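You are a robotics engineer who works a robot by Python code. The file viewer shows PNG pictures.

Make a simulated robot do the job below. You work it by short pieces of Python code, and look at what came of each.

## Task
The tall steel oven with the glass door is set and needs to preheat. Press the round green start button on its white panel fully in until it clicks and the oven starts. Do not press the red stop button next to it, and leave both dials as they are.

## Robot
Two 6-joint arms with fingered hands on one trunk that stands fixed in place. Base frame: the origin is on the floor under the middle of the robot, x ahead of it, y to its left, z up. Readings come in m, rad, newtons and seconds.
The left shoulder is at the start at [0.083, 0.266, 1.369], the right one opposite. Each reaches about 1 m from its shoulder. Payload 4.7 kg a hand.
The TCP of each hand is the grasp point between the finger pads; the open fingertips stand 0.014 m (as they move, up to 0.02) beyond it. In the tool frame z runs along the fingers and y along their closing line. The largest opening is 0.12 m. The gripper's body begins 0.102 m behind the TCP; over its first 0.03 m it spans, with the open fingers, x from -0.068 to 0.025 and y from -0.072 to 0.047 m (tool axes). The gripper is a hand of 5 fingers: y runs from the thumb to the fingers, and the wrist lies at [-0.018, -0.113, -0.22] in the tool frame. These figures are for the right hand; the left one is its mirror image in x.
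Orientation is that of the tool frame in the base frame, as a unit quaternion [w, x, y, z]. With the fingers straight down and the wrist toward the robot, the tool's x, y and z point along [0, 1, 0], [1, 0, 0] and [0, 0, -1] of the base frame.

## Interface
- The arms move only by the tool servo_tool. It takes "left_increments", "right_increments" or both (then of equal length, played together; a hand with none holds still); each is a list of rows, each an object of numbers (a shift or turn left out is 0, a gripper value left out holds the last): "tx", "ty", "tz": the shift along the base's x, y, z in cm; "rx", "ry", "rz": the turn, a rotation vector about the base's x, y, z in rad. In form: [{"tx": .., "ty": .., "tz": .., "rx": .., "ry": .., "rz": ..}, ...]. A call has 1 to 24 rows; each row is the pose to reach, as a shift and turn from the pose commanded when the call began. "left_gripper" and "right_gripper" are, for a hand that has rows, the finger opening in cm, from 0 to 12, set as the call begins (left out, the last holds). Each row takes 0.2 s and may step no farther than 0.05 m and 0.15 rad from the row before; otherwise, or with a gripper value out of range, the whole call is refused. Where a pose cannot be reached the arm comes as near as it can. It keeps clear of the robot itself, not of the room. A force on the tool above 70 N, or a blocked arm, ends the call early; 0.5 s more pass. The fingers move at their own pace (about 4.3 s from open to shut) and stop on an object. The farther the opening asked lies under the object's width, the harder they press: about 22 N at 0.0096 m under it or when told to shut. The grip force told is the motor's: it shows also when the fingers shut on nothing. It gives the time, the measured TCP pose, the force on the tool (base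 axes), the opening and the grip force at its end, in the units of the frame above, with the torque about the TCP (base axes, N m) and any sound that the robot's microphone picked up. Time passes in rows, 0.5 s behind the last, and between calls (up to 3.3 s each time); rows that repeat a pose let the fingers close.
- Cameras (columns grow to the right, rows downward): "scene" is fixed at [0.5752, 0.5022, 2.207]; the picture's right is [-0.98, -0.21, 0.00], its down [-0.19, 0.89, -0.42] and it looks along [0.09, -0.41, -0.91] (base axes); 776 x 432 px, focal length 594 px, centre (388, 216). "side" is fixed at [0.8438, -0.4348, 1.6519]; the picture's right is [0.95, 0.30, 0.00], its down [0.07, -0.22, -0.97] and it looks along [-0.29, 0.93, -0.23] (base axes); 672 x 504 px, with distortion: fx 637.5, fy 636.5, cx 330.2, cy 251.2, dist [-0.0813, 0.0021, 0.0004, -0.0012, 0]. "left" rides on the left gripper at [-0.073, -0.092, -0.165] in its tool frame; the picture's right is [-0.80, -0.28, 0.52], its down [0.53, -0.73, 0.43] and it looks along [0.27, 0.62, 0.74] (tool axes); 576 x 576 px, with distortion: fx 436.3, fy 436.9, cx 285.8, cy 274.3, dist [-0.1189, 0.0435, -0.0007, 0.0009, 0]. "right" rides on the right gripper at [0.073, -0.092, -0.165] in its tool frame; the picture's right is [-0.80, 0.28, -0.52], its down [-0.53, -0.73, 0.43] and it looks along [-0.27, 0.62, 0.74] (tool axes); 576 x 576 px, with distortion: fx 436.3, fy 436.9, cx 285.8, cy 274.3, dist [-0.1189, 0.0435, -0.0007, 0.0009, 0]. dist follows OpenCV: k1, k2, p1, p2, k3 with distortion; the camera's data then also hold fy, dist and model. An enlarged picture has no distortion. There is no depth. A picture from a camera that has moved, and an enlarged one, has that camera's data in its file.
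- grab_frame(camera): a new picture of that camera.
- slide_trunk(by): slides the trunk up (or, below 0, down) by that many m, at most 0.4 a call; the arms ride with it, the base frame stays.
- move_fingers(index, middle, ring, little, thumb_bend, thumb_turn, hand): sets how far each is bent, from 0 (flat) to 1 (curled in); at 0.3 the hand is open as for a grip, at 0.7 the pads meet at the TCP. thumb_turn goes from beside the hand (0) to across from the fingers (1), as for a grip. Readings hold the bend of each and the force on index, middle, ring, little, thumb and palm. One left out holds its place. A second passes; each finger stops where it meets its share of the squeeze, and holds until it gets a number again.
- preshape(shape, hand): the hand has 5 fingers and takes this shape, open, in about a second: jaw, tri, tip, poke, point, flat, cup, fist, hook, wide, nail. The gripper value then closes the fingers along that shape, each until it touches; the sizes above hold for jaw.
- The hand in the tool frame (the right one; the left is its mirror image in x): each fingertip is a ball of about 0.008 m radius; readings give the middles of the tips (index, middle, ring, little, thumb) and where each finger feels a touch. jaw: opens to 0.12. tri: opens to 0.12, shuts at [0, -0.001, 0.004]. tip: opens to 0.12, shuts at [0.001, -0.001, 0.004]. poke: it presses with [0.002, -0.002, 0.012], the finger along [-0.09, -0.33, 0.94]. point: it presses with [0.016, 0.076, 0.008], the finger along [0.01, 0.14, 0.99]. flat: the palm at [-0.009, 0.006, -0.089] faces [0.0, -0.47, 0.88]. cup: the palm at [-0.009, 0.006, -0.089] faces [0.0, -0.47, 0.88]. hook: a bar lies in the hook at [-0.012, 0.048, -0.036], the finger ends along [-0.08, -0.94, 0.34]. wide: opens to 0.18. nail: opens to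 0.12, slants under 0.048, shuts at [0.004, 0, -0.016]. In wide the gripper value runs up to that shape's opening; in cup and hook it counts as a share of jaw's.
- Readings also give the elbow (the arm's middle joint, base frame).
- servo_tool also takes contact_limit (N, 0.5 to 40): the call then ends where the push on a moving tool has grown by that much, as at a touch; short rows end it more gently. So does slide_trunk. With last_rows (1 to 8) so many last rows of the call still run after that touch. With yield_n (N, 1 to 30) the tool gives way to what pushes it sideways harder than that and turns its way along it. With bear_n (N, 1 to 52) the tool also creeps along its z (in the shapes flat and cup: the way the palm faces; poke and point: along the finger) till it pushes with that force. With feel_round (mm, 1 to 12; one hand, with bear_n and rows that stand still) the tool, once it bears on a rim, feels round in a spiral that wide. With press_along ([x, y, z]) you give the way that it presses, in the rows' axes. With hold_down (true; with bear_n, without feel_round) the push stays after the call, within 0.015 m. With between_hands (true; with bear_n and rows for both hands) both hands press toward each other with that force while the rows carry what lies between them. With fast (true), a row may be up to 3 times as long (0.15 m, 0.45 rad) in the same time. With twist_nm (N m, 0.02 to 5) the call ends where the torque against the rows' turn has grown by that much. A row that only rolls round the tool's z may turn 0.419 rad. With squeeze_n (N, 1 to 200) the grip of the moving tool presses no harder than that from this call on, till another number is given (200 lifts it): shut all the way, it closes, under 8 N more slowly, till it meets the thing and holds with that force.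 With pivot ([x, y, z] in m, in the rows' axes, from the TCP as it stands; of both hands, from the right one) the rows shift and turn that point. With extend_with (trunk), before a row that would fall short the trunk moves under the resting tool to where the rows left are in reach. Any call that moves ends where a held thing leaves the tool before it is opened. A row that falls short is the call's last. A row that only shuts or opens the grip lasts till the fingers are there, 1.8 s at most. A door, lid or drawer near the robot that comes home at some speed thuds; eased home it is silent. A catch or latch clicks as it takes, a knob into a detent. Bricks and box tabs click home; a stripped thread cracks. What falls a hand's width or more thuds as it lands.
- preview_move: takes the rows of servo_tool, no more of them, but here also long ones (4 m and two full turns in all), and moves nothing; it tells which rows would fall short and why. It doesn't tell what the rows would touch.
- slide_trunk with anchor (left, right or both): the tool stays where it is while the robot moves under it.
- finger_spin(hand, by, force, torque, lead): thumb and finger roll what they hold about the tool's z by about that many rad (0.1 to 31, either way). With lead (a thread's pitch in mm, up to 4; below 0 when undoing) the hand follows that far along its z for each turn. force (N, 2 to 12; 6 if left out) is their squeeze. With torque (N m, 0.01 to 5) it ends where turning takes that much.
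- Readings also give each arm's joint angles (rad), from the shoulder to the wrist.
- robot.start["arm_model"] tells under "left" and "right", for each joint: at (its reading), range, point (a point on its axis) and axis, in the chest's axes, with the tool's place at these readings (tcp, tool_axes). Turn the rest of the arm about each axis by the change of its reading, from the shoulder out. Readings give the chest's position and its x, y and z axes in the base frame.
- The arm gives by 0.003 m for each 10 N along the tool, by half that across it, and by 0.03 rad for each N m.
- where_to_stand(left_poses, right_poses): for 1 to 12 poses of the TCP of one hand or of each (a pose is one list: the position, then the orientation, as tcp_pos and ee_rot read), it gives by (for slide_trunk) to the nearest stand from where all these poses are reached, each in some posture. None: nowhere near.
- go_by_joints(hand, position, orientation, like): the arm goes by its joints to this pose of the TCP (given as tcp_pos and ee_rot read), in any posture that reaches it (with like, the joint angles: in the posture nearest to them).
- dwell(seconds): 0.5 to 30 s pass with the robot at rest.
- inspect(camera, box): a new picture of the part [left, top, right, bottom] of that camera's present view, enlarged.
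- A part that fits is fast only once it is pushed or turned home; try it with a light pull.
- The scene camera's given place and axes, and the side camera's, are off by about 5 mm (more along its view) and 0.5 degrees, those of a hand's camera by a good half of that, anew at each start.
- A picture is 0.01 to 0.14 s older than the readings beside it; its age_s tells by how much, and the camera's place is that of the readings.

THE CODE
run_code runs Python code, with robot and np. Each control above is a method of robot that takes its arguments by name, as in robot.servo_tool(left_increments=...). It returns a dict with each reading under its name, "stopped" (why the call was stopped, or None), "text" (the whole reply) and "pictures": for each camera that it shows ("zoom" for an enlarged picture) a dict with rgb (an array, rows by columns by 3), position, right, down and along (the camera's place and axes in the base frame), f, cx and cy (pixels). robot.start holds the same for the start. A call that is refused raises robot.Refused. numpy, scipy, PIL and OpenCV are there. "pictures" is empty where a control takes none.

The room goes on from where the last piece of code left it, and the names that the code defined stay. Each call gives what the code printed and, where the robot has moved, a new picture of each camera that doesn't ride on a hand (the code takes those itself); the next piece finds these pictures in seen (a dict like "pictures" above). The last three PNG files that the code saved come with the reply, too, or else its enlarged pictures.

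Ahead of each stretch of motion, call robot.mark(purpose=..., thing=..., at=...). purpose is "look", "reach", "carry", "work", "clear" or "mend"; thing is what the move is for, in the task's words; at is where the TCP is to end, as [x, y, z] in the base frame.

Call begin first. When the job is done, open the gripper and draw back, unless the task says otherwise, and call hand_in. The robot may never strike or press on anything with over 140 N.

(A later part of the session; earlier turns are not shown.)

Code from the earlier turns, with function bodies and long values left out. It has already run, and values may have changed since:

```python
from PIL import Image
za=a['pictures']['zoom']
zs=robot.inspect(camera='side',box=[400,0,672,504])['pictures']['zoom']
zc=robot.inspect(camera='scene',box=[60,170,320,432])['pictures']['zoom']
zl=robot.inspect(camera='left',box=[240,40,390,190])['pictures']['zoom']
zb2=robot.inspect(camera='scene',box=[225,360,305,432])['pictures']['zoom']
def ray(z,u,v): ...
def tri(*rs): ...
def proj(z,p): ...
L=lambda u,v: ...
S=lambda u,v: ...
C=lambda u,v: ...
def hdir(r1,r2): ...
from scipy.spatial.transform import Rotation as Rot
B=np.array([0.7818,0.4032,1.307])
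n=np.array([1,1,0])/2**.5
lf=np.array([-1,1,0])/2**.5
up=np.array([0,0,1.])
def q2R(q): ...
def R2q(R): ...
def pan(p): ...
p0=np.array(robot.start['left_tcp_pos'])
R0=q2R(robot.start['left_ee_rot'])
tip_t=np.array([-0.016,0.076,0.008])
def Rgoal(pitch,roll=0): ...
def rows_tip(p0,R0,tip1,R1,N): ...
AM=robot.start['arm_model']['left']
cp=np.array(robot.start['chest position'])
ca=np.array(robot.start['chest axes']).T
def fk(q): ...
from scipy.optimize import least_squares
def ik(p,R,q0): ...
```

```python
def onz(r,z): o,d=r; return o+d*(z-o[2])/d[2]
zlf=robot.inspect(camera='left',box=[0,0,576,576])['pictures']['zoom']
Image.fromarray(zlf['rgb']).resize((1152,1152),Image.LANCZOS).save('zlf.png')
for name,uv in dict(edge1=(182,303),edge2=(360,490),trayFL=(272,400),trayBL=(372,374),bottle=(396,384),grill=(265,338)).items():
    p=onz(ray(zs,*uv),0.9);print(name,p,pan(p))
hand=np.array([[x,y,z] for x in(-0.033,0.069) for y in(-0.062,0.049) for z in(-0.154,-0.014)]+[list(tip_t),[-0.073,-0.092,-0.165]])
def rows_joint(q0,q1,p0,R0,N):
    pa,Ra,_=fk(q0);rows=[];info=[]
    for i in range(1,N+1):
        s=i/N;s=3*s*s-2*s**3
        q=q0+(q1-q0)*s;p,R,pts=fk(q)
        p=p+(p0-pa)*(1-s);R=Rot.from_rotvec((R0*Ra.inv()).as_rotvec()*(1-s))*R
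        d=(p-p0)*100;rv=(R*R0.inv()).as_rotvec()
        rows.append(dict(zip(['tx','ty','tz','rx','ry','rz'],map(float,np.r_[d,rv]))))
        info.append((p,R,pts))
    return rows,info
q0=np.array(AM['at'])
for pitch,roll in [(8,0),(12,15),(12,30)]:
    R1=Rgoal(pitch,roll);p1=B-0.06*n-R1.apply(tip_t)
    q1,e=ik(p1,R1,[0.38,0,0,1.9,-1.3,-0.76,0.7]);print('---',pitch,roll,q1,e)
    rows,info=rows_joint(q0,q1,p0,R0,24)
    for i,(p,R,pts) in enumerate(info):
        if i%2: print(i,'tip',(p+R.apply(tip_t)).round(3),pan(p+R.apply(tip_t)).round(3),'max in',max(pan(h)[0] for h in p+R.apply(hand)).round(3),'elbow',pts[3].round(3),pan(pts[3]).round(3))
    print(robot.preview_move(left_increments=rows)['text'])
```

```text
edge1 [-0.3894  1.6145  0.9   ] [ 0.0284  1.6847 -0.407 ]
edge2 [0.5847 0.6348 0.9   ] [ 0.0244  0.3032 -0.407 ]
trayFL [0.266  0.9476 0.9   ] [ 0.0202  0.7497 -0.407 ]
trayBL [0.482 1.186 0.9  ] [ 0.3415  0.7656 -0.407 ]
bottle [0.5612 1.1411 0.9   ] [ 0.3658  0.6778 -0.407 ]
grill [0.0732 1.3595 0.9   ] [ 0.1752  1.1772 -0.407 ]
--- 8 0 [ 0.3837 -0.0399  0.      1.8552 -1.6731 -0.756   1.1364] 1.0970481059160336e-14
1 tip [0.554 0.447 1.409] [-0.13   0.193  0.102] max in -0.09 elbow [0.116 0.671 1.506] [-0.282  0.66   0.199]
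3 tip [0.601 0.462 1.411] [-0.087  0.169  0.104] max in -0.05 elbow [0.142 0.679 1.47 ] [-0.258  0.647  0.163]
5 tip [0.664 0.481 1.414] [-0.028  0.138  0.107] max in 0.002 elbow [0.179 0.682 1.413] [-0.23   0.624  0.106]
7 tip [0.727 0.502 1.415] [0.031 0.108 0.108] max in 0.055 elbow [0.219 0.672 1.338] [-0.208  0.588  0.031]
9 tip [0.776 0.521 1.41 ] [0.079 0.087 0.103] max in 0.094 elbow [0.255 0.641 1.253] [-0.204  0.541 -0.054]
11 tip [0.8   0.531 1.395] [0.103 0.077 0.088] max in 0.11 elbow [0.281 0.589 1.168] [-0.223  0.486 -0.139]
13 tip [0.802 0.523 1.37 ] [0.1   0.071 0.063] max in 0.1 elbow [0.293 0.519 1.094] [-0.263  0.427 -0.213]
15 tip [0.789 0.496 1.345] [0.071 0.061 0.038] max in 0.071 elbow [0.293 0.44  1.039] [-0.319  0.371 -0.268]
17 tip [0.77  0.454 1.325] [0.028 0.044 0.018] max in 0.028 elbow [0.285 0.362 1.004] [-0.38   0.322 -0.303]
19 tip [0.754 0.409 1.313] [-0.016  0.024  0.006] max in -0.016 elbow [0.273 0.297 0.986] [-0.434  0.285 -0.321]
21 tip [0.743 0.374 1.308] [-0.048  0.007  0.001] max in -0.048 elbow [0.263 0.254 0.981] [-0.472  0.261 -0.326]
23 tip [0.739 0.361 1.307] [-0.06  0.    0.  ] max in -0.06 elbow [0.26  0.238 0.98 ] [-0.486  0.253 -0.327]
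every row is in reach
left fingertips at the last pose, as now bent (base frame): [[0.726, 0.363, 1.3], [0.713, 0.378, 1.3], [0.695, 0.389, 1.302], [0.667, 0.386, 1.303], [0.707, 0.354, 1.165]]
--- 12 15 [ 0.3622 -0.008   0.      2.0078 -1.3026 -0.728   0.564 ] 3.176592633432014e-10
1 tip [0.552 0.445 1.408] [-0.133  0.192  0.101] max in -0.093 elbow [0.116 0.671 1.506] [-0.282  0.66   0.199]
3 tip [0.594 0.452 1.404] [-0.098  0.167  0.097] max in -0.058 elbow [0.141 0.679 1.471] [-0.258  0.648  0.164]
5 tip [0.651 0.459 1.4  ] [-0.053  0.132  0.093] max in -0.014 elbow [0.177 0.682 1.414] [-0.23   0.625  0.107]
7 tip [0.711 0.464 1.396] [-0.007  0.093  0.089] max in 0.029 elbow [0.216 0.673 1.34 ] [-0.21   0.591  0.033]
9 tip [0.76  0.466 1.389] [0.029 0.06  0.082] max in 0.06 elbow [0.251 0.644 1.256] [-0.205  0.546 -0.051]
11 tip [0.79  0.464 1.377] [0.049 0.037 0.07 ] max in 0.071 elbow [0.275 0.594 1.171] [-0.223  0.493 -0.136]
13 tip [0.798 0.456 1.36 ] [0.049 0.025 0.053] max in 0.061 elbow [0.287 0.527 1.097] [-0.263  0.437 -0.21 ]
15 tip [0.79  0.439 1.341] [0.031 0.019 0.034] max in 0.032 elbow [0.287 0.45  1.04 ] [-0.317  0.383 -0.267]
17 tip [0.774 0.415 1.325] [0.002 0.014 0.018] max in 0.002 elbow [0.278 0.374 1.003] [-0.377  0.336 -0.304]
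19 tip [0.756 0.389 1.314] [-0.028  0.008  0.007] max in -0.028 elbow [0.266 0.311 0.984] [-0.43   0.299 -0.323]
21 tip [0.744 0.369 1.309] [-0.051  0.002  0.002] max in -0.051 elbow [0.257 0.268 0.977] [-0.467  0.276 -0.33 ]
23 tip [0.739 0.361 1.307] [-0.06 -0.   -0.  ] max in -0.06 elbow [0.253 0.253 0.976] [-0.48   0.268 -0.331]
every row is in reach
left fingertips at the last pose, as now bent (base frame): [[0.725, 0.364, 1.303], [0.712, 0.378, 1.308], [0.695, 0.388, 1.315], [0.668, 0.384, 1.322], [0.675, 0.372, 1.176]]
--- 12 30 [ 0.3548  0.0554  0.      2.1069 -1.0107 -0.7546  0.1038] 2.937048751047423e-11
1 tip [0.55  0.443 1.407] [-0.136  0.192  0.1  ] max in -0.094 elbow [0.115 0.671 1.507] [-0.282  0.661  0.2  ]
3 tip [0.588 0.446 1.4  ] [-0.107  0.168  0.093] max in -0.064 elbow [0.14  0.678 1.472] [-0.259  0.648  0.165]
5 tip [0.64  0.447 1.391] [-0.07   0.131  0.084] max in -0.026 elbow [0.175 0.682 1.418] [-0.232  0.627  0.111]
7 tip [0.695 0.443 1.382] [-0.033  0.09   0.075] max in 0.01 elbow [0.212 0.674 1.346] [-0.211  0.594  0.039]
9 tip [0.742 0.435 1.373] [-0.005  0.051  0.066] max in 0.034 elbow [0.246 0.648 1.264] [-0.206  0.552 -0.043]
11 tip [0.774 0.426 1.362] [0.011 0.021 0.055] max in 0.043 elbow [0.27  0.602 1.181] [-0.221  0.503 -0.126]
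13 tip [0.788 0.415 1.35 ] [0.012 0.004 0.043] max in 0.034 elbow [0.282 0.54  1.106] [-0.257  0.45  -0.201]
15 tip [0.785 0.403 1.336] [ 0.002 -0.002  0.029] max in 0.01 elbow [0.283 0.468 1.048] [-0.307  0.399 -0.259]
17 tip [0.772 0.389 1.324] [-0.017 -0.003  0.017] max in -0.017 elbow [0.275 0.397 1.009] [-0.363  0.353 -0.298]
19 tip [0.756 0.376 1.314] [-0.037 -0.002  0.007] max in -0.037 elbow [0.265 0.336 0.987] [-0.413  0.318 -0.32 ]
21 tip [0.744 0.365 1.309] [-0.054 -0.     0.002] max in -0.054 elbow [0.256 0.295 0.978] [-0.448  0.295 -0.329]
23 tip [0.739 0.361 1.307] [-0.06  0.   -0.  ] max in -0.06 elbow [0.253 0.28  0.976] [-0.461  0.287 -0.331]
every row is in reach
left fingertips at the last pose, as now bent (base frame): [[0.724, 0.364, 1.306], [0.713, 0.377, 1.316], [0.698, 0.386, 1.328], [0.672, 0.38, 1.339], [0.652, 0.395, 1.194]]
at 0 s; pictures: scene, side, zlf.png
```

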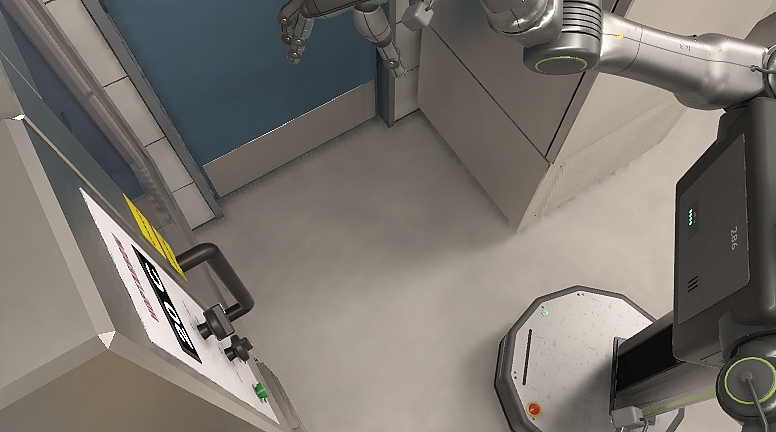

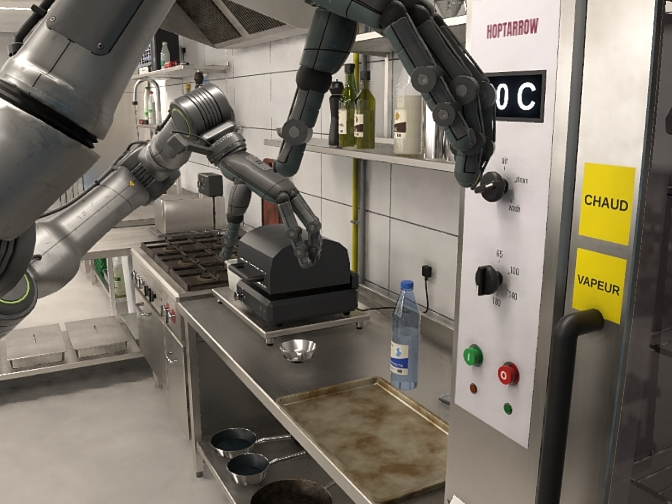

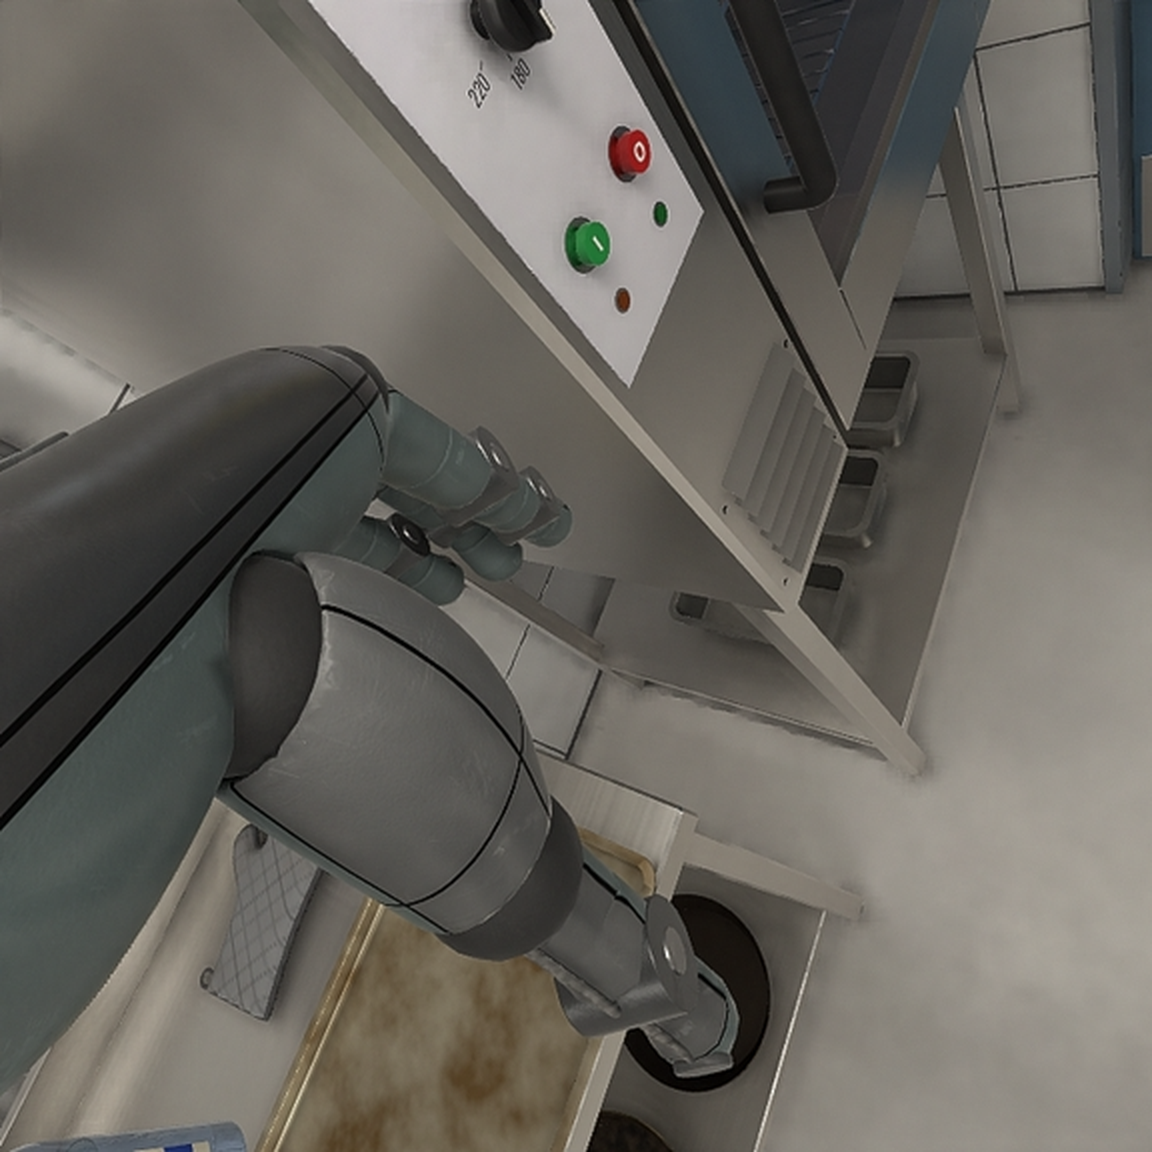

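```python
import time
idx=[0,1,3,4,5,6]; rng=np.array(AM['range'])
PT=np.array(AM['point']);AX=np.array(AM['axis']);TA=np.array(AM['tool_axes']).T
def rm(a,t):
    K=np.array([[0,-a[2],a[1]],[a[2],0,-a[0]],[-a[1],a[0],0]]);return np.eye(3)+np.sin(t)*K+(1-np.cos(t))*K@K
def fkf(q):
    R=np.eye(3);t=np.zeros(3)
    for i in idx:
        Ri=rm(AX[i],q[i]-AM['at'][i]);t=R@(PT[i]-Ri@PT[i])+t;R=R@Ri
    return cp+ca@(R@AM['tcp']+t),ca@R@TA
def plan(q0,q1,M=20,K=3):
    ss=np.linspace(0,1,M+1)
    def Q(x,s):
        q=q0+(q1-q0)*s;q=q.copy();q[idx]+=np.sin(np.pi*s*np.arange(1,K+1))@x.reshape(K,6);return q
    def f(x):
        qs=np.array([Q(x,s) for s in ss]);F=[fkf(q) for q in qs]
        tips=np.array([p+R@tip_t for p,R in F]);tcp=np.array([p for p,R in F]);Rs=np.array([R.ravel() for p,R in F])
        ins=np.array([((p+hand@R.T)-B)@n for p,R in F])
        return np.r_[(np.diff(qs,axis=0)*0.3).ravel(),(np.diff(tips,axis=0)*4).ravel(),(np.diff(tcp,axis=0)*4).ravel(),(np.diff(Rs,axis=0)*0.6).ravel(),
            (np.maximum(ins+0.055,0)*30).ravel(),(np.maximum(qs[:,idx]-(rng[idx,1]-0.09),0)*10).ravel(),(np.maximum(rng[idx,0]+0.12-qs[:,idx],0)*10).ravel()]
    r=least_squares(f,np.zeros(6*K),max_nfev=60)
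    return lambda s:Q(r.x,s)
def rows_from(Qs,p0,R0,N):
    pa,Ra,_=fk(Qs(0));rows=[];info=[]
    for i in range(1,N+1):
        u=i/N;s=0.25*u+0.75*(3*u*u-2*u**3)
        q=Qs(s);p,R,pts=fk(q)
        p=p+(p0-pa)*(1-s);R=Rot.from_rotvec((R0*Ra.inv()).as_rotvec()*(1-s))*R
        rows.append(dict(zip(['tx','ty','tz','rx','ry','rz'],map(float,np.r_[(p-p0)*100,(R*R0.inv()).as_rotvec()]))))
        info.append((p,R,pts,q))
    return rows,info
plans={}
for pitch,roll in [(12,0),(12,20)]:
    R1=Rgoal(pitch,roll);p1=B-0.055*n-R1.apply(tip_t)
    q1,e=ik(p1,R1,[0.38,0,0,1.9,-1.3,-0.76,0.7]);print('---',pitch,roll,q1,e)
    Qs=plan(q0,q1);rows,info=rows_from(Qs,p0,R0,22);plans[(pitch,roll)]=(rows,info,p1,R1)
    for i,(p,R,pts,q) in enumerate(info):
        if i%2: print(i,'tip',pan(p+R.apply(tip_t)).round(3),'in',max(pan(h)[0] for h in p+R.apply(hand)).round(3),'elbow',pan(pts[3]).round(3),q.round(2))
    print('max step',max(np.linalg.norm(a[0]-b[0]) for a,b in zip(info,info[1:])),max((a[1]*b[1].inv()).magnitude() for a,b in zip(info,info[1:])))
    print(robot.preview_move(left_increments=rows)['text'])
```

```text
--- 12 0 [ 0.4006 -0.0468  0.      1.8933 -1.5384 -0.7913  0.9962] 7.94542522215085e-11
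1 tip [-0.139  0.189  0.095] in -0.099 elbow [-0.269  0.653  0.184] [ 0.68  1.79  0.    2.17  1.68 -1.47  0.79]
3 tip [-0.126  0.163  0.086] in -0.089 elbow [-0.234  0.623  0.136] [ 0.74  1.63  0.    2.22  1.51 -1.56  0.86]
5 tip [-0.106  0.13   0.078] in -0.074 elbow [-0.199  0.571  0.075] [ 0.78  1.43  0.    2.29  1.25 -1.7   0.9 ]
7 tip [-0.082  0.097  0.07 ] in -0.059 elbow [-0.18   0.503 -0.003] [ 0.77  1.18  0.    2.37  0.87 -1.84  0.85]
9 tip [-0.067  0.064  0.055] in -0.052 elbow [-0.198  0.43  -0.106] [ 0.7   0.89  0.    2.42  0.4  -1.88  0.68]
11 tip [-0.059  0.035  0.04 ] in -0.053 elbow [-0.267  0.359 -0.216] [ 0.59  0.56  0.    2.41 -0.09 -1.68  0.47]
13 tip [-0.053  0.025  0.031] in -0.053 elbow [-0.365  0.301 -0.289] [ 0.49  0.26  0.    2.32 -0.51 -1.33  0.38]
15 tip [-0.055  0.02   0.022] in -0.055 elbow [-0.439  0.266 -0.316] [ 0.43  0.07  0.    2.19 -0.88 -1.03  0.46]
17 tip [-0.055  0.012  0.012] in -0.055 elbow [-0.472  0.251 -0.323] [ 0.41 -0.02  0.    2.06 -1.18 -0.88  0.66]
19 tip [-0.054  0.005  0.004] in -0.054 elbow [-0.482  0.247 -0.324] [ 0.4  -0.04  0.    1.95 -1.41 -0.81  0.87]
21 tip [-0.055  0.    -0.   ] in -0.055 elbow [-0.484  0.246 -0.324] [ 0.4  -0.05  0.    1.89 -1.54 -0.79  1.  ]
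max step 0.02639012318221091 0.12302813565570014
every row is in reach
left fingertips at the last pose, as now bent (base frame): [[0.73, 0.366, 1.301], [0.716, 0.381, 1.3], [0.699, 0.392, 1.302], [0.67, 0.389, 1.305], [0.704, 0.351, 1.167]]
--- 12 20 [ 0.3624  0.0262  0.      2.032  -1.2025 -0.7323  0.4209] 3.5233411110683403e-09
1 tip [-0.141  0.188  0.096] in -0.099 elbow [-0.28   0.659  0.197] [ 0.65  1.84  0.    2.18  1.68 -1.4   0.76]
3 tip [-0.132  0.164  0.089] in -0.09 elbow [-0.262  0.649  0.171] [ 0.64  1.76  0.    2.24  1.53 -1.37  0.78]
5 tip [-0.121  0.134  0.081] in -0.079 elbow [-0.241  0.635  0.131] [ 0.61  1.65  0.    2.32  1.3  -1.35  0.8 ]
7 tip [-0.105  0.103  0.069] in -0.064 elbow [-0.222  0.614  0.068] [ 0.55  1.5   0.    2.38  1.   -1.33  0.78]
9 tip [-0.092  0.07   0.054] in -0.053 elbow [-0.216  0.582 -0.033] [ 0.46  1.26  0.    2.42  0.62 -1.29  0.67]
11 tip [-0.084  0.041  0.04 ] in -0.053 elbow [-0.249  0.523 -0.164] [ 0.37  0.92  0.    2.42  0.21 -1.2   0.47]
13 tip [-0.076  0.027  0.031] in -0.059 elbow [-0.322  0.44  -0.269] [ 0.33  0.56  0.    2.37 -0.18 -1.06  0.27]
15 tip [-0.065  0.021  0.019] in -0.065 elbow [-0.394  0.363 -0.317] [ 0.33  0.29  0.    2.27 -0.54 -0.92  0.2 ]
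17 tip [-0.057  0.016  0.008] in -0.057 elbow [-0.438  0.315 -0.33 ] [ 0.34  0.14  0.    2.17 -0.84 -0.82  0.26]
19 tip [-0.054  0.008  0.003] in -0.054 elbow [-0.459  0.289 -0.331] [ 0.35  0.06  0.    2.08 -1.07 -0.76  0.36]
21 tip [-0.055 -0.    -0.   ] in -0.055 elbow [-0.469  0.277 -0.331] [ 0.36  0.03  0.    2.03 -1.2  -0.73  0.42]
max step 0.025053145645550397 0.12235683181049571
every row is in reach
left fingertips at the last pose, as now bent (base frame): [[0.728, 0.367, 1.304], [0.716, 0.382, 1.311], [0.7, 0.391, 1.319], [0.673, 0.387, 1.328], [0.67, 0.384, 1.181]]
at 0 s; pictures: scene, side
```

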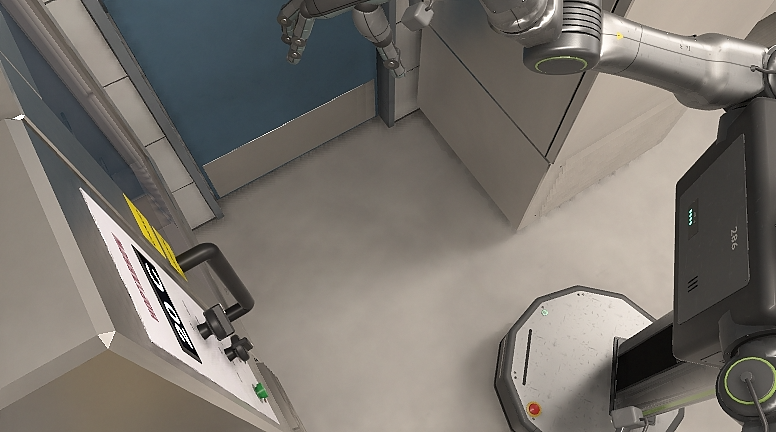

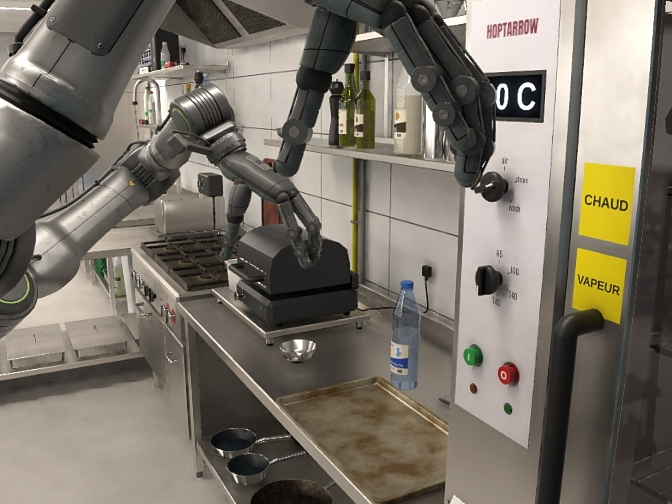

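```python
dial0=robot.inspect(camera='side',box=[440,140,560,320])['pictures']['zoom']
rows,info,p1,R1=plans[(12,20)]
robot.mark(purpose='reach',thing='round green start button',at=[float(v) for v in p1])
r=robot.preshape(shape='point',hand='left')
print(r['left_fingertips'],r['left_bend'],r['stopped'])
r=robot.servo_tool(left_increments=rows)
print(r['text'])
def tipof(r):
    return np.array(r['left_tcp_pos'])+q2R(r['left_ee_rot']).apply(r['left_fingertips'][0])
print('tip centre',pan(tipof(r)))
g=robot.grab_frame(camera='left')['pictures']['left']
z1=robot.inspect(camera='left',box=[220,170,420,370])['pictures']['zoom']
s1=robot.inspect(camera='side',box=[400,300,550,430])['pictures']['zoom']
Image.fromarray(g['rgb']).save('g.png');Image.fromarray(z1['rgb']).save('z1.png');Image.fromarray(s1['rgb']).save('s1.png')
print(proj(z1,B),proj(z1,tipof(r)),proj(s1,B),proj(s1,tipof(r)))
```

```text
[[-0.016, 0.0749, -0.0007], [0.0105, -0.0102, -0.0625], [0.0293, -0.0124, -0.0724], [0.0448, -0.013, -0.0731], [-0.0221, 0.039, -0.0331]] [0.27, 0.97, 0.99, 0.96, 1.0, 0.61] None
clock: 7.5
left_tcp_pos: [0.6951, 0.3769, 1.2447]
left_ee_rot: [0.115, 0.395, 0.664, 0.624]
left_force: [0.0, 0.4, -0.4]
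left_moment: [-0.01, 0.0, -0.01]
left_grip_width: 0.0
left_grasp_force: 0.0
left_shape: point
left_bend: [0.28, 1.0, 1.0, 1.0, 0.98, 0.87]
left_finger forces: [0.0, 0.1, 0.0, 0.0, 0.1, 0.0]
left_fingertips: [[-0.016, 0.0749, -0.0007], [0.0107, -0.0084, -0.0687], [0.029, -0.0117, -0.0752], [0.044, -0.0129, -0.08], [-0.0208, 0.036, -0.0321]]
left_joint angles: [0.353, 0.026, 0.0, 2.061, -1.185, -0.731, 0.4]
left_elbow: [0.2514, 0.2699, 0.9725]
right_tcp_pos: [0.7364, 0.0192, 1.6057]
right_ee_rot: [0.0, 0.707, 0.707, -0.001]
right_force: [-1.1, -0.2, -0.7]
right_moment: [0.0, 0.0, -0.01]
right_grip_width: 0.1196
right_grasp_force: 0.0
right_shape: jaw
right_bend: [0.3, 0.3, 0.3, 0.3, 0.3, 0.97]
right_finger forces: [0.0, 0.1, 0.0, 0.1, 0.1, 0.0]
right_fingertips: [[0.0068, 0.0684, 0.0044], [-0.0138, 0.0685, 0.0054], [-0.033, 0.0692, 0.0002], [-0.0507, 0.0669, -0.0219], [-0.0003, -0.0692, 0.0028]]
right_joint angles: [2.009, 0.129, 0.0, 0.719, 0.216, -2.012, 0.445]
right_elbow: [0.4541, -0.1279, 1.5711]
left joints allow a turn about the tool's z of: [1.92, -2.269]
trunk travel left (down, up): [-0.841, 0.099]
chest position: [0.0051, 0.0007, 1.365]
chest axes: [[1.0, 0.0, -0.0045], [0.0, 1.0, -0.001], [0.0045, 0.001, 1.0]]
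tip centre [-0.0653  0.0026  0.0013]
[296.821  279.4987] [155.8121 191.6088] [304.1254 226.119 ] [152.703  254.2044]
at 8 s; pictures: scene, side, g.png, z1.png, s1.png
```

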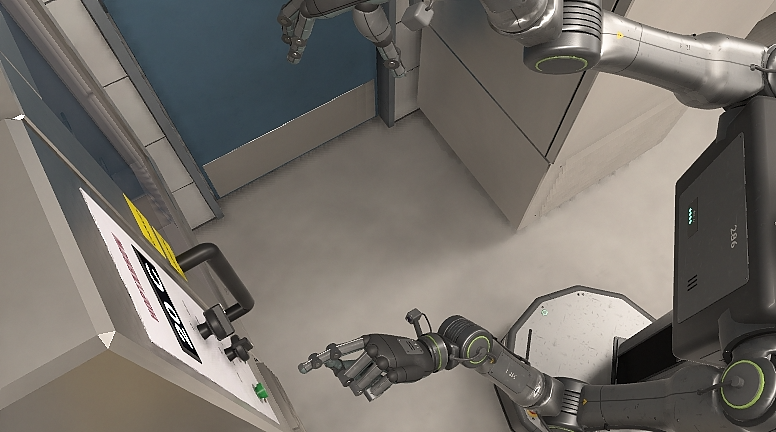

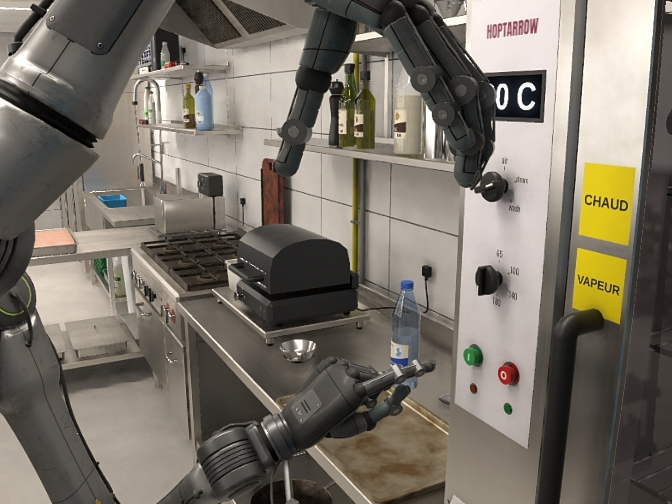

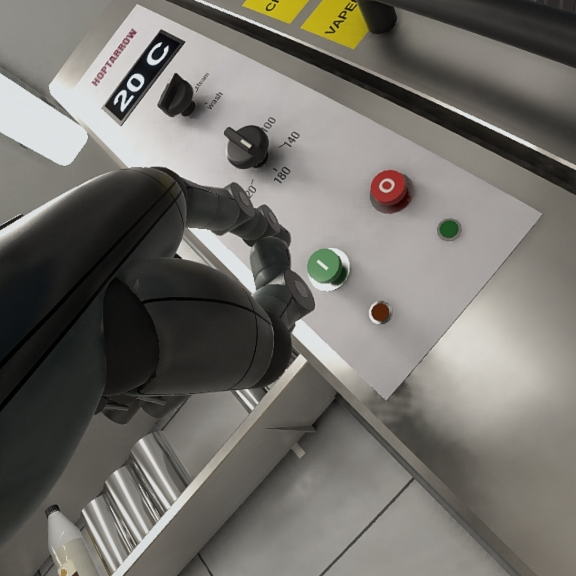

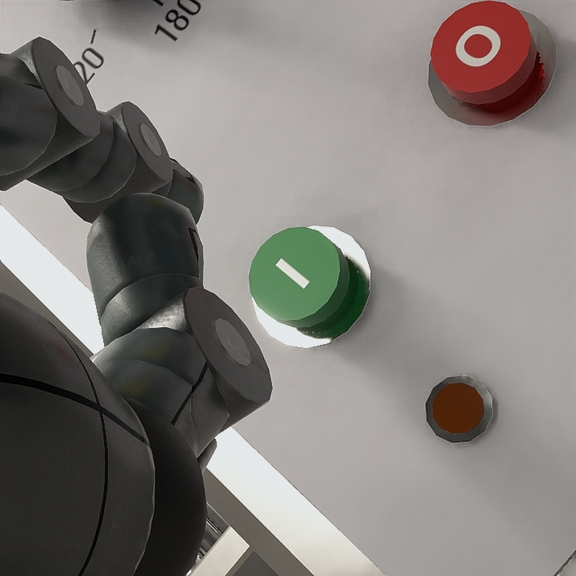

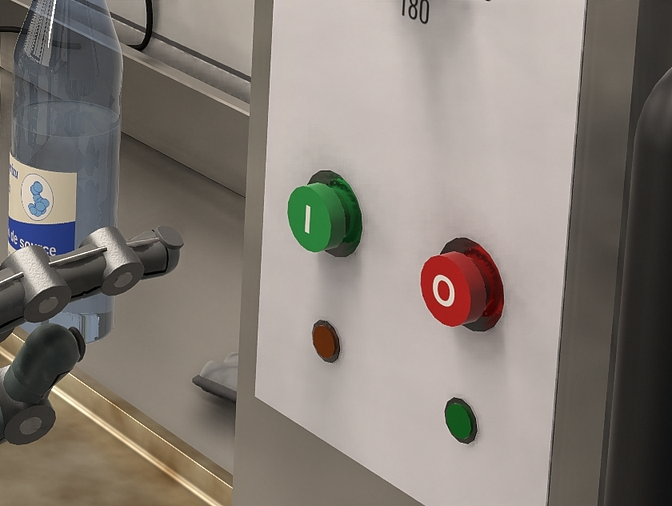

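```python
rc=ray(z1,292,273.5)
B2,res=tri(rc,rc,rc,L(454,568),S(209.5,164),C(386,176));print(B2,res,pan(B2))
assert np.linalg.norm(B2-B)<0.005
tc=tipof(r); d=B2-tc; gap=d@n-0.008; lat=d-(d@n)*n; print('gap',gap,'lat',lat)
def row(v): return dict(tx=float(v[0]*100),ty=float(v[1]*100),tz=float(v[2]*100))
pc=np.array(r['left_tcp_pos']); mv=lat+n*(gap-0.008)
robot.mark(purpose='reach',thing='round green start button',at=[float(v) for v in pc+mv])
r2=robot.servo_tool(left_increments=[row(mv*s) for s in (0.15,0.42,0.7,0.9,1.0)])
tc=tipof(r2); d=B2-tc; gap=d@n-0.008; lat=d-(d@n)*n; print('gap',gap,'lat',lat,r2['left_force'],r2['stopped'])
assert r2['stopped'] is None and np.linalg.norm(lat)<0.004
pc=np.array(r2['left_tcp_pos']); tot=gap+0.014
robot.mark(purpose='work',thing='round green start button',at=[float(v) for v in pc+lat+n*(gap+0.008)])
N=9
r3=robot.servo_tool(left_increments=[row(lat*min(1,i/3)+n*tot*i/N) for i in range(1,N+1)],contact_limit=15)
print(r3['text']);print('tip',pan(tipof(r3)))
s2=robot.inspect(camera='side',box=[400,300,550,430])['pictures']['zoom']
c2=robot.inspect(camera='scene',box=[225,360,305,432])['pictures']['zoom']
g=robot.grab_frame(camera='left')['pictures']['left']
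Image.fromarray(g['rgb']).save('g.png');Image.fromarray(s2['rgb']).save('s2.png');Image.fromarray(c2['rgb']).save('c2.png')
```

```text
[0.7816 0.4029 1.3085] [0.0004, 0.0004, 0.0004, 0.0025, 0.0019, 0.0008] [-0.0004 -0.      0.0015]
gap 0.05694128173336115 lat [ 0.0019 -0.0019  0.0002]
gap 0.009557699188675994 lat [-0.0014  0.0014  0.0009] [0.2, -0.1, 1.0] None
clock: 11.5
left_tcp_pos: [0.7389, 0.4201, 1.2463]
left_ee_rot: [0.118, 0.396, 0.656, 0.631]
left_force: [-3.6, -3.1, -0.6]
left_moment: [0.25, -0.17, -0.2]
left_grip_width: 0.0
left_grasp_force: 0.1
left_shape: point
left_bend: [0.27, 1.0, 1.0, 1.0, 0.98, 0.87]
left_finger forces: [4.9, 0.0, 0.0, 0.1, 0.1, 0.0]
left_fingertips: [[-0.0173, 0.0749, -0.0001], [0.0107, -0.0084, -0.0687], [0.029, -0.0117, -0.0752], [0.044, -0.0129, -0.08], [-0.0208, 0.036, -0.0321]]
left_touch: [[-0.0128, 0.0816, 0.0058], -, -, -, -]
left_joint angles: [0.412, 0.192, 0.0, 1.925, -1.155, -0.749, 0.553]
left_elbow: [0.2779, 0.3365, 0.9948]
right_tcp_pos: [0.7359, 0.0198, 1.6063]
right_ee_rot: [0.0, 0.707, 0.708, -0.001]
right_force: [0.4, 0.1, -0.4]
right_moment: [-0.02, 0.03, -0.02]
right_grip_width: 0.1196
right_grasp_force: 0.1
right_shape: jaw
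right_bend: [0.3, 0.3, 0.3, 0.3, 0.3, 0.97]
right_finger forces: [0.0, 0.0, 0.1, 0.1, 0.0, 0.0]
right_fingertips: [[0.0068, 0.0684, 0.0044], [-0.0138, 0.0685, 0.0054], [-0.033, 0.0692, 0.0002], [-0.0507, 0.0669, -0.0219], [-0.0003, -0.0692, 0.0028]]
right_joint angles: [2.011, 0.129, 0.0, 0.714, 0.216, -2.009, 0.445]
right_elbow: [0.4545, -0.1244, 1.5715]
left joints allow a turn about the tool's z of: [2.269, -2.269]
trunk travel left (down, up): [-0.841, 0.099]
chest position: [0.005, 0.0007, 1.365]
chest axes: [[1.0, 0.0002, -0.0043], [-0.0002, 1.0, -0.0008], [0.0043, 0.0008, 1.0]]
heard: click
stopped in row 9 (left hand): the force on the tool changed by as much as was asked; the commanded pose now lies on the row's line, as far along as the tool got
tip [-0.0048  0.0005  0.0024]
at 11 s; pictures: scene, side, g.png, s2.png, c2.png
```

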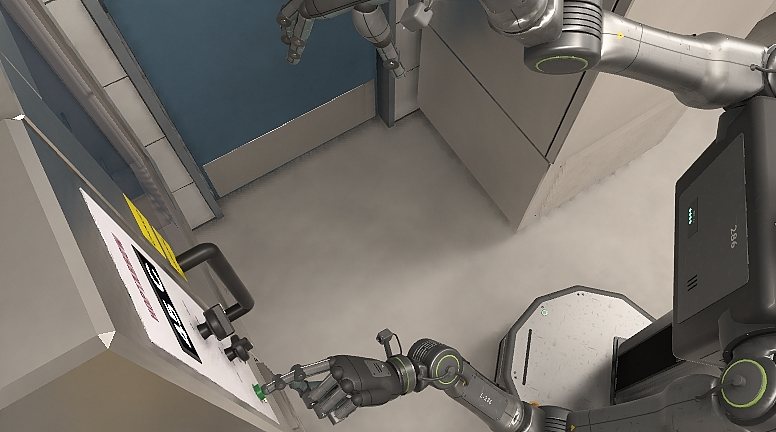

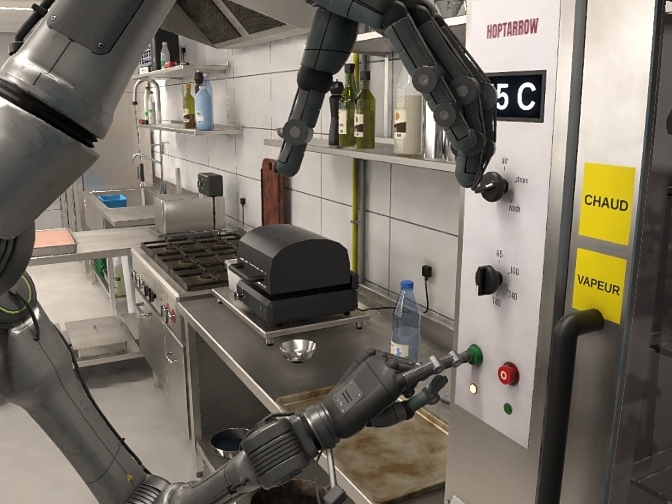

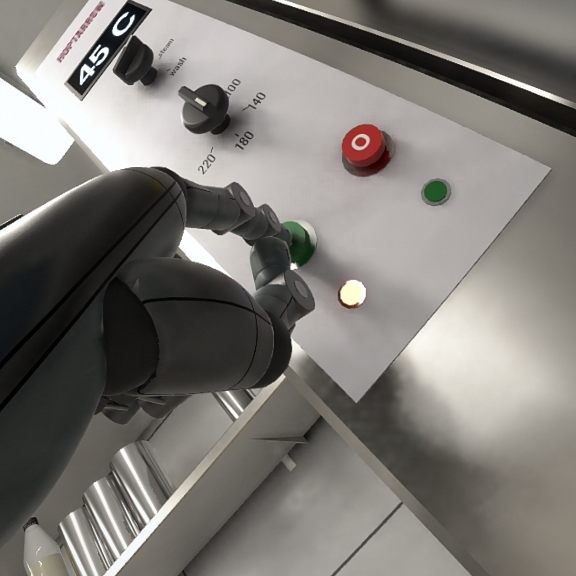

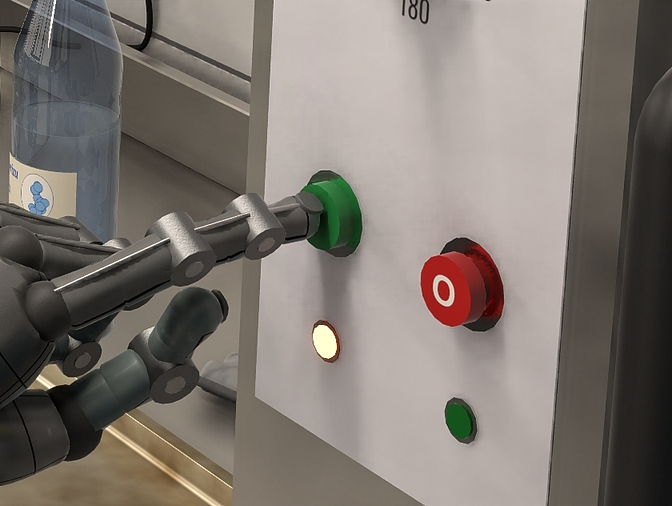

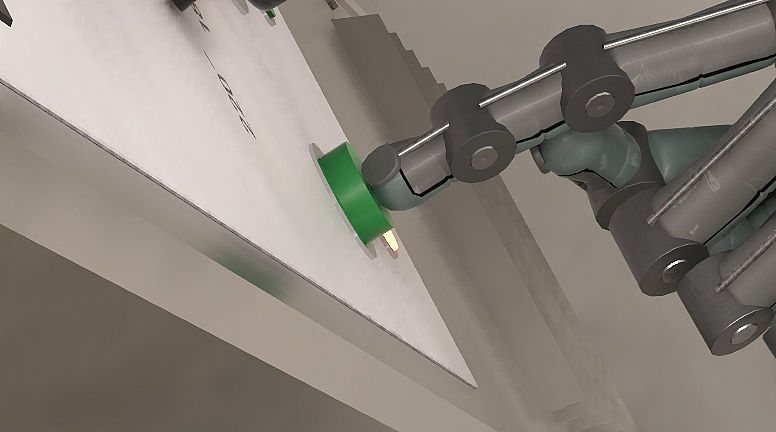

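```python
pc=np.array(r3['left_tcp_pos']); mv=-n*0.15
rows=[row(mv*s) for s in (0.06,0.2,0.4,0.62,0.82,0.95,1.0)]
pv=robot.preview_move(left_increments=rows)['text'];print(pv)
assert 'every row is in reach' in pv
robot.mark(purpose='clear',thing='round green start button',at=[float(v) for v in pc+mv])
r4=robot.servo_tool(left_increments=rows)
print(r4['stopped'],pan(tipof(r4)),r4['left_force'],[l for l in r4['text'].splitlines() if 'heard' in l])
assert pan(tipof(r4))[0]<-0.1
r5=robot.preshape(shape='jaw',hand='left')
print(r5['left_grip_width'],r5['left_force'],r5['left_finger forces'])
dial1=robot.inspect(camera='side',box=[440,140,560,320])['pictures']['zoom']
Image.fromarray(np.hstack([dial0['rgb'],dial1['rgb']])).save('dials.png')
g=robot.grab_frame(camera='left')['pictures']['left'];Image.fromarray(g['rgb']).save('g.png')
```

```text
left hand would fall short: row 5, 6, 7 (row 5: the arm would meet the robot's body; short by 0.008 m and 0.0 rad; the last pose is in reach with the trunk moved by -0.15 m; with extend_with the robot looks for a place from which the rows are in reach)
left fingertips at the last pose, as now bent (base frame): [[0.675, 0.296, 1.309], [0.58, 0.271, 1.256], [0.563, 0.279, 1.259], [0.55, 0.286, 1.265], [0.642, 0.274, 1.278]]
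Traceback (most recent call last):
  File "code10", line 5, in <module>
    assert 'every row is in reach' in pv
           ^^^^^^^^^^^^^^^^^^^^^^^^^^^^^
AssertionError
at 11 s; pictures: scene, side
```

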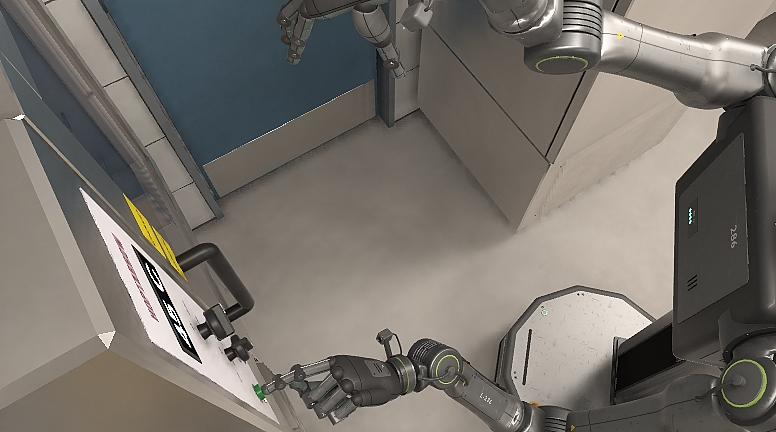

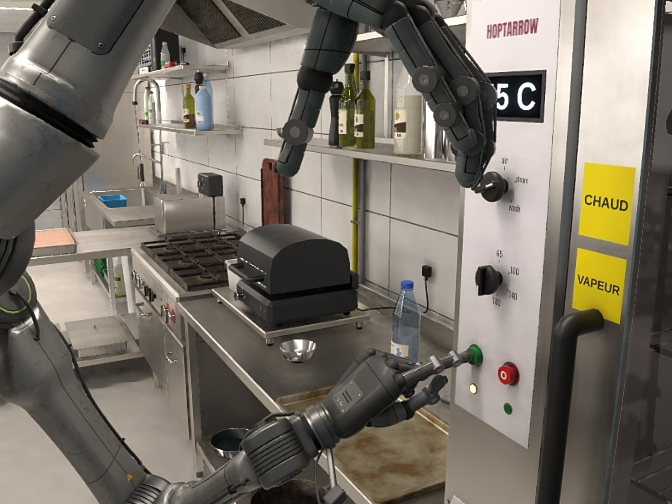

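```python
ok=False
for back,side in [(0.14,0.07),(0.13,0.09),(0.12,0.11)]:
    path=[-n*back*s+lf*side*(max(0,s-0.15)/0.85)**1.6 for s in (0.06,0.2,0.4,0.62,0.82,0.95,1.0)]
    rows=[row(v) for v in path]
    pv=robot.preview_move(left_increments=rows)['text'];print(back,side,pv)
    if 'every row is in reach' in pv: ok=True;break
assert ok
robot.mark(purpose='clear',thing='round green start button',at=[float(v) for v in pc+path[-1]])
r4=robot.servo_tool(left_increments=rows)
print(r4['stopped'],pan(tipof(r4)),r4['left_force'],[l for l in r4['text'].splitlines() if 'heard' in l])
assert pan(tipof(r4))[0]<-0.1
r5=robot.preshape(shape='jaw',hand='left')
print(r5['left_grip_width'],r5['left_force'],r5['left_finger forces'])
dial1=robot.inspect(camera='side',box=[440,140,560,320])['pictures']['zoom']
Image.fromarray(np.hstack([dial0['rgb'],dial1['rgb']])).save('dials.png')
g=robot.grab_frame(camera='left')['pictures']['left'];Image.fromarray(g['rgb']).save('g.png')
```

```text
0.14 0.07 every row is in reach
left fingertips at the last pose, as now bent (base frame): [[0.633, 0.353, 1.309], [0.538, 0.328, 1.256], [0.521, 0.336, 1.259], [0.507, 0.342, 1.265], [0.6, 0.33, 1.278]]
None [-0.1416  0.07    0.0017] [-0.4, 0.4, 0.1] []
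0.1146 [-0.3, -0.4, 0.1] [0.0, 0.0, 0.0, 0.1, 0.0, 0.1]
at 14 s; pictures: scene, side, dials.png, g.png
```

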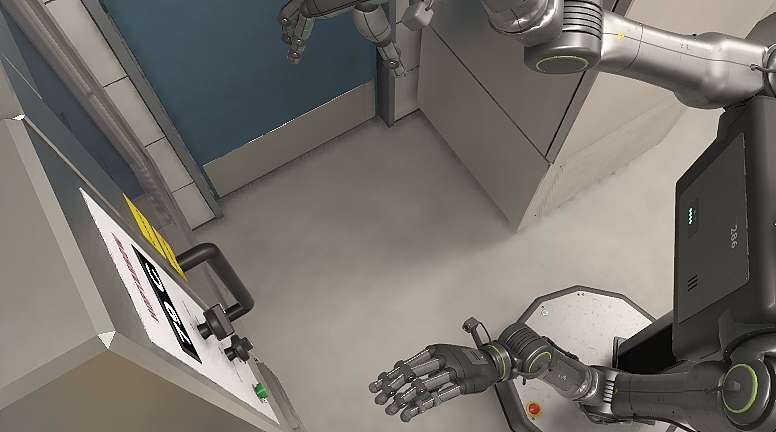

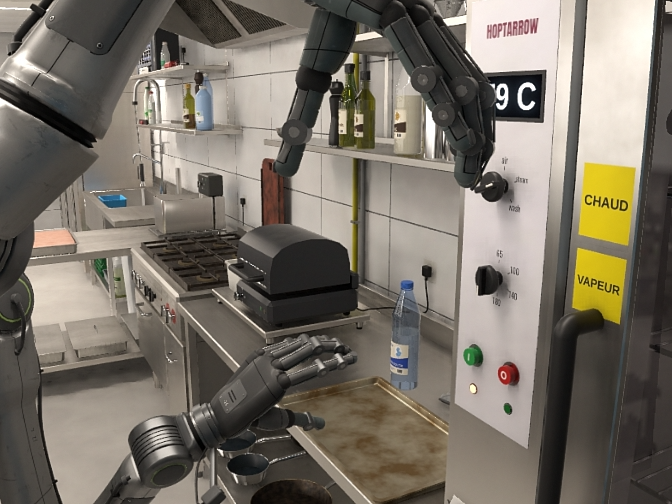

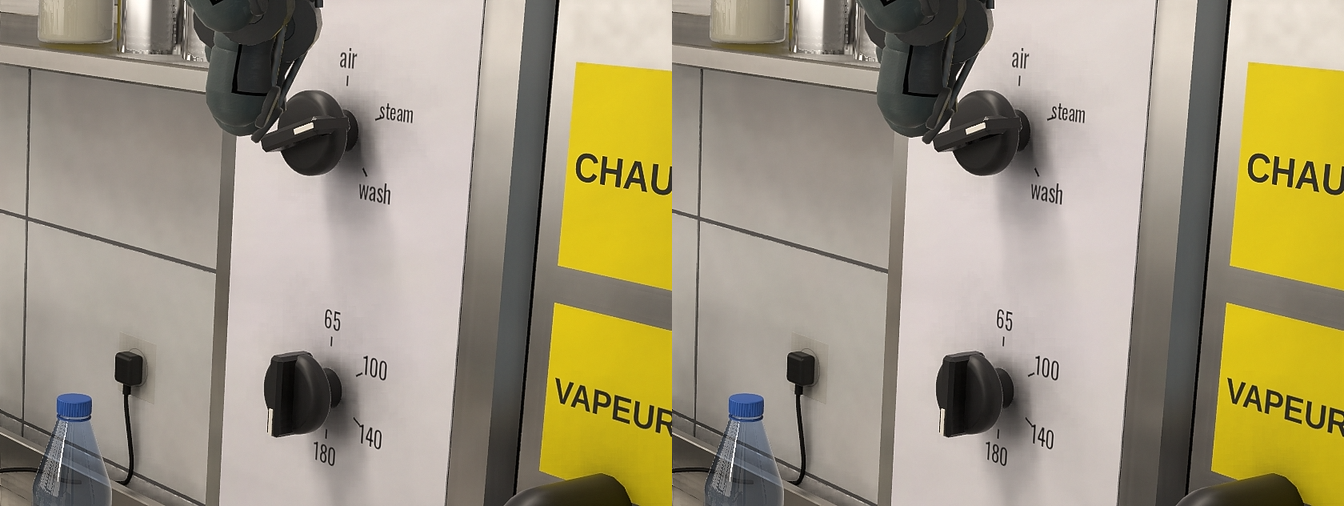

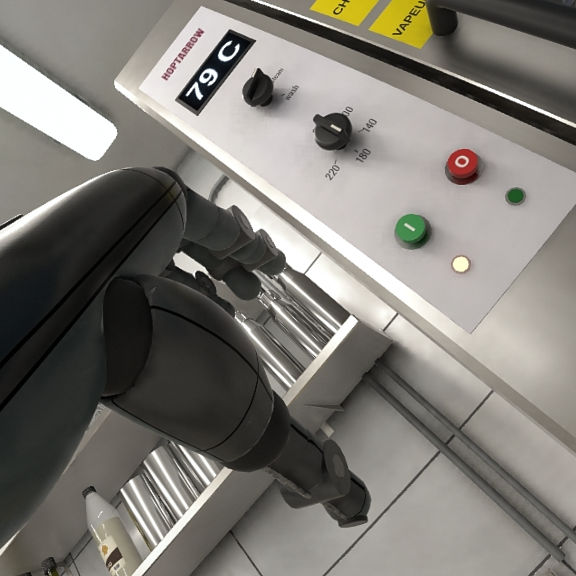

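Request:
hand_in()

```text
Handed in.
```

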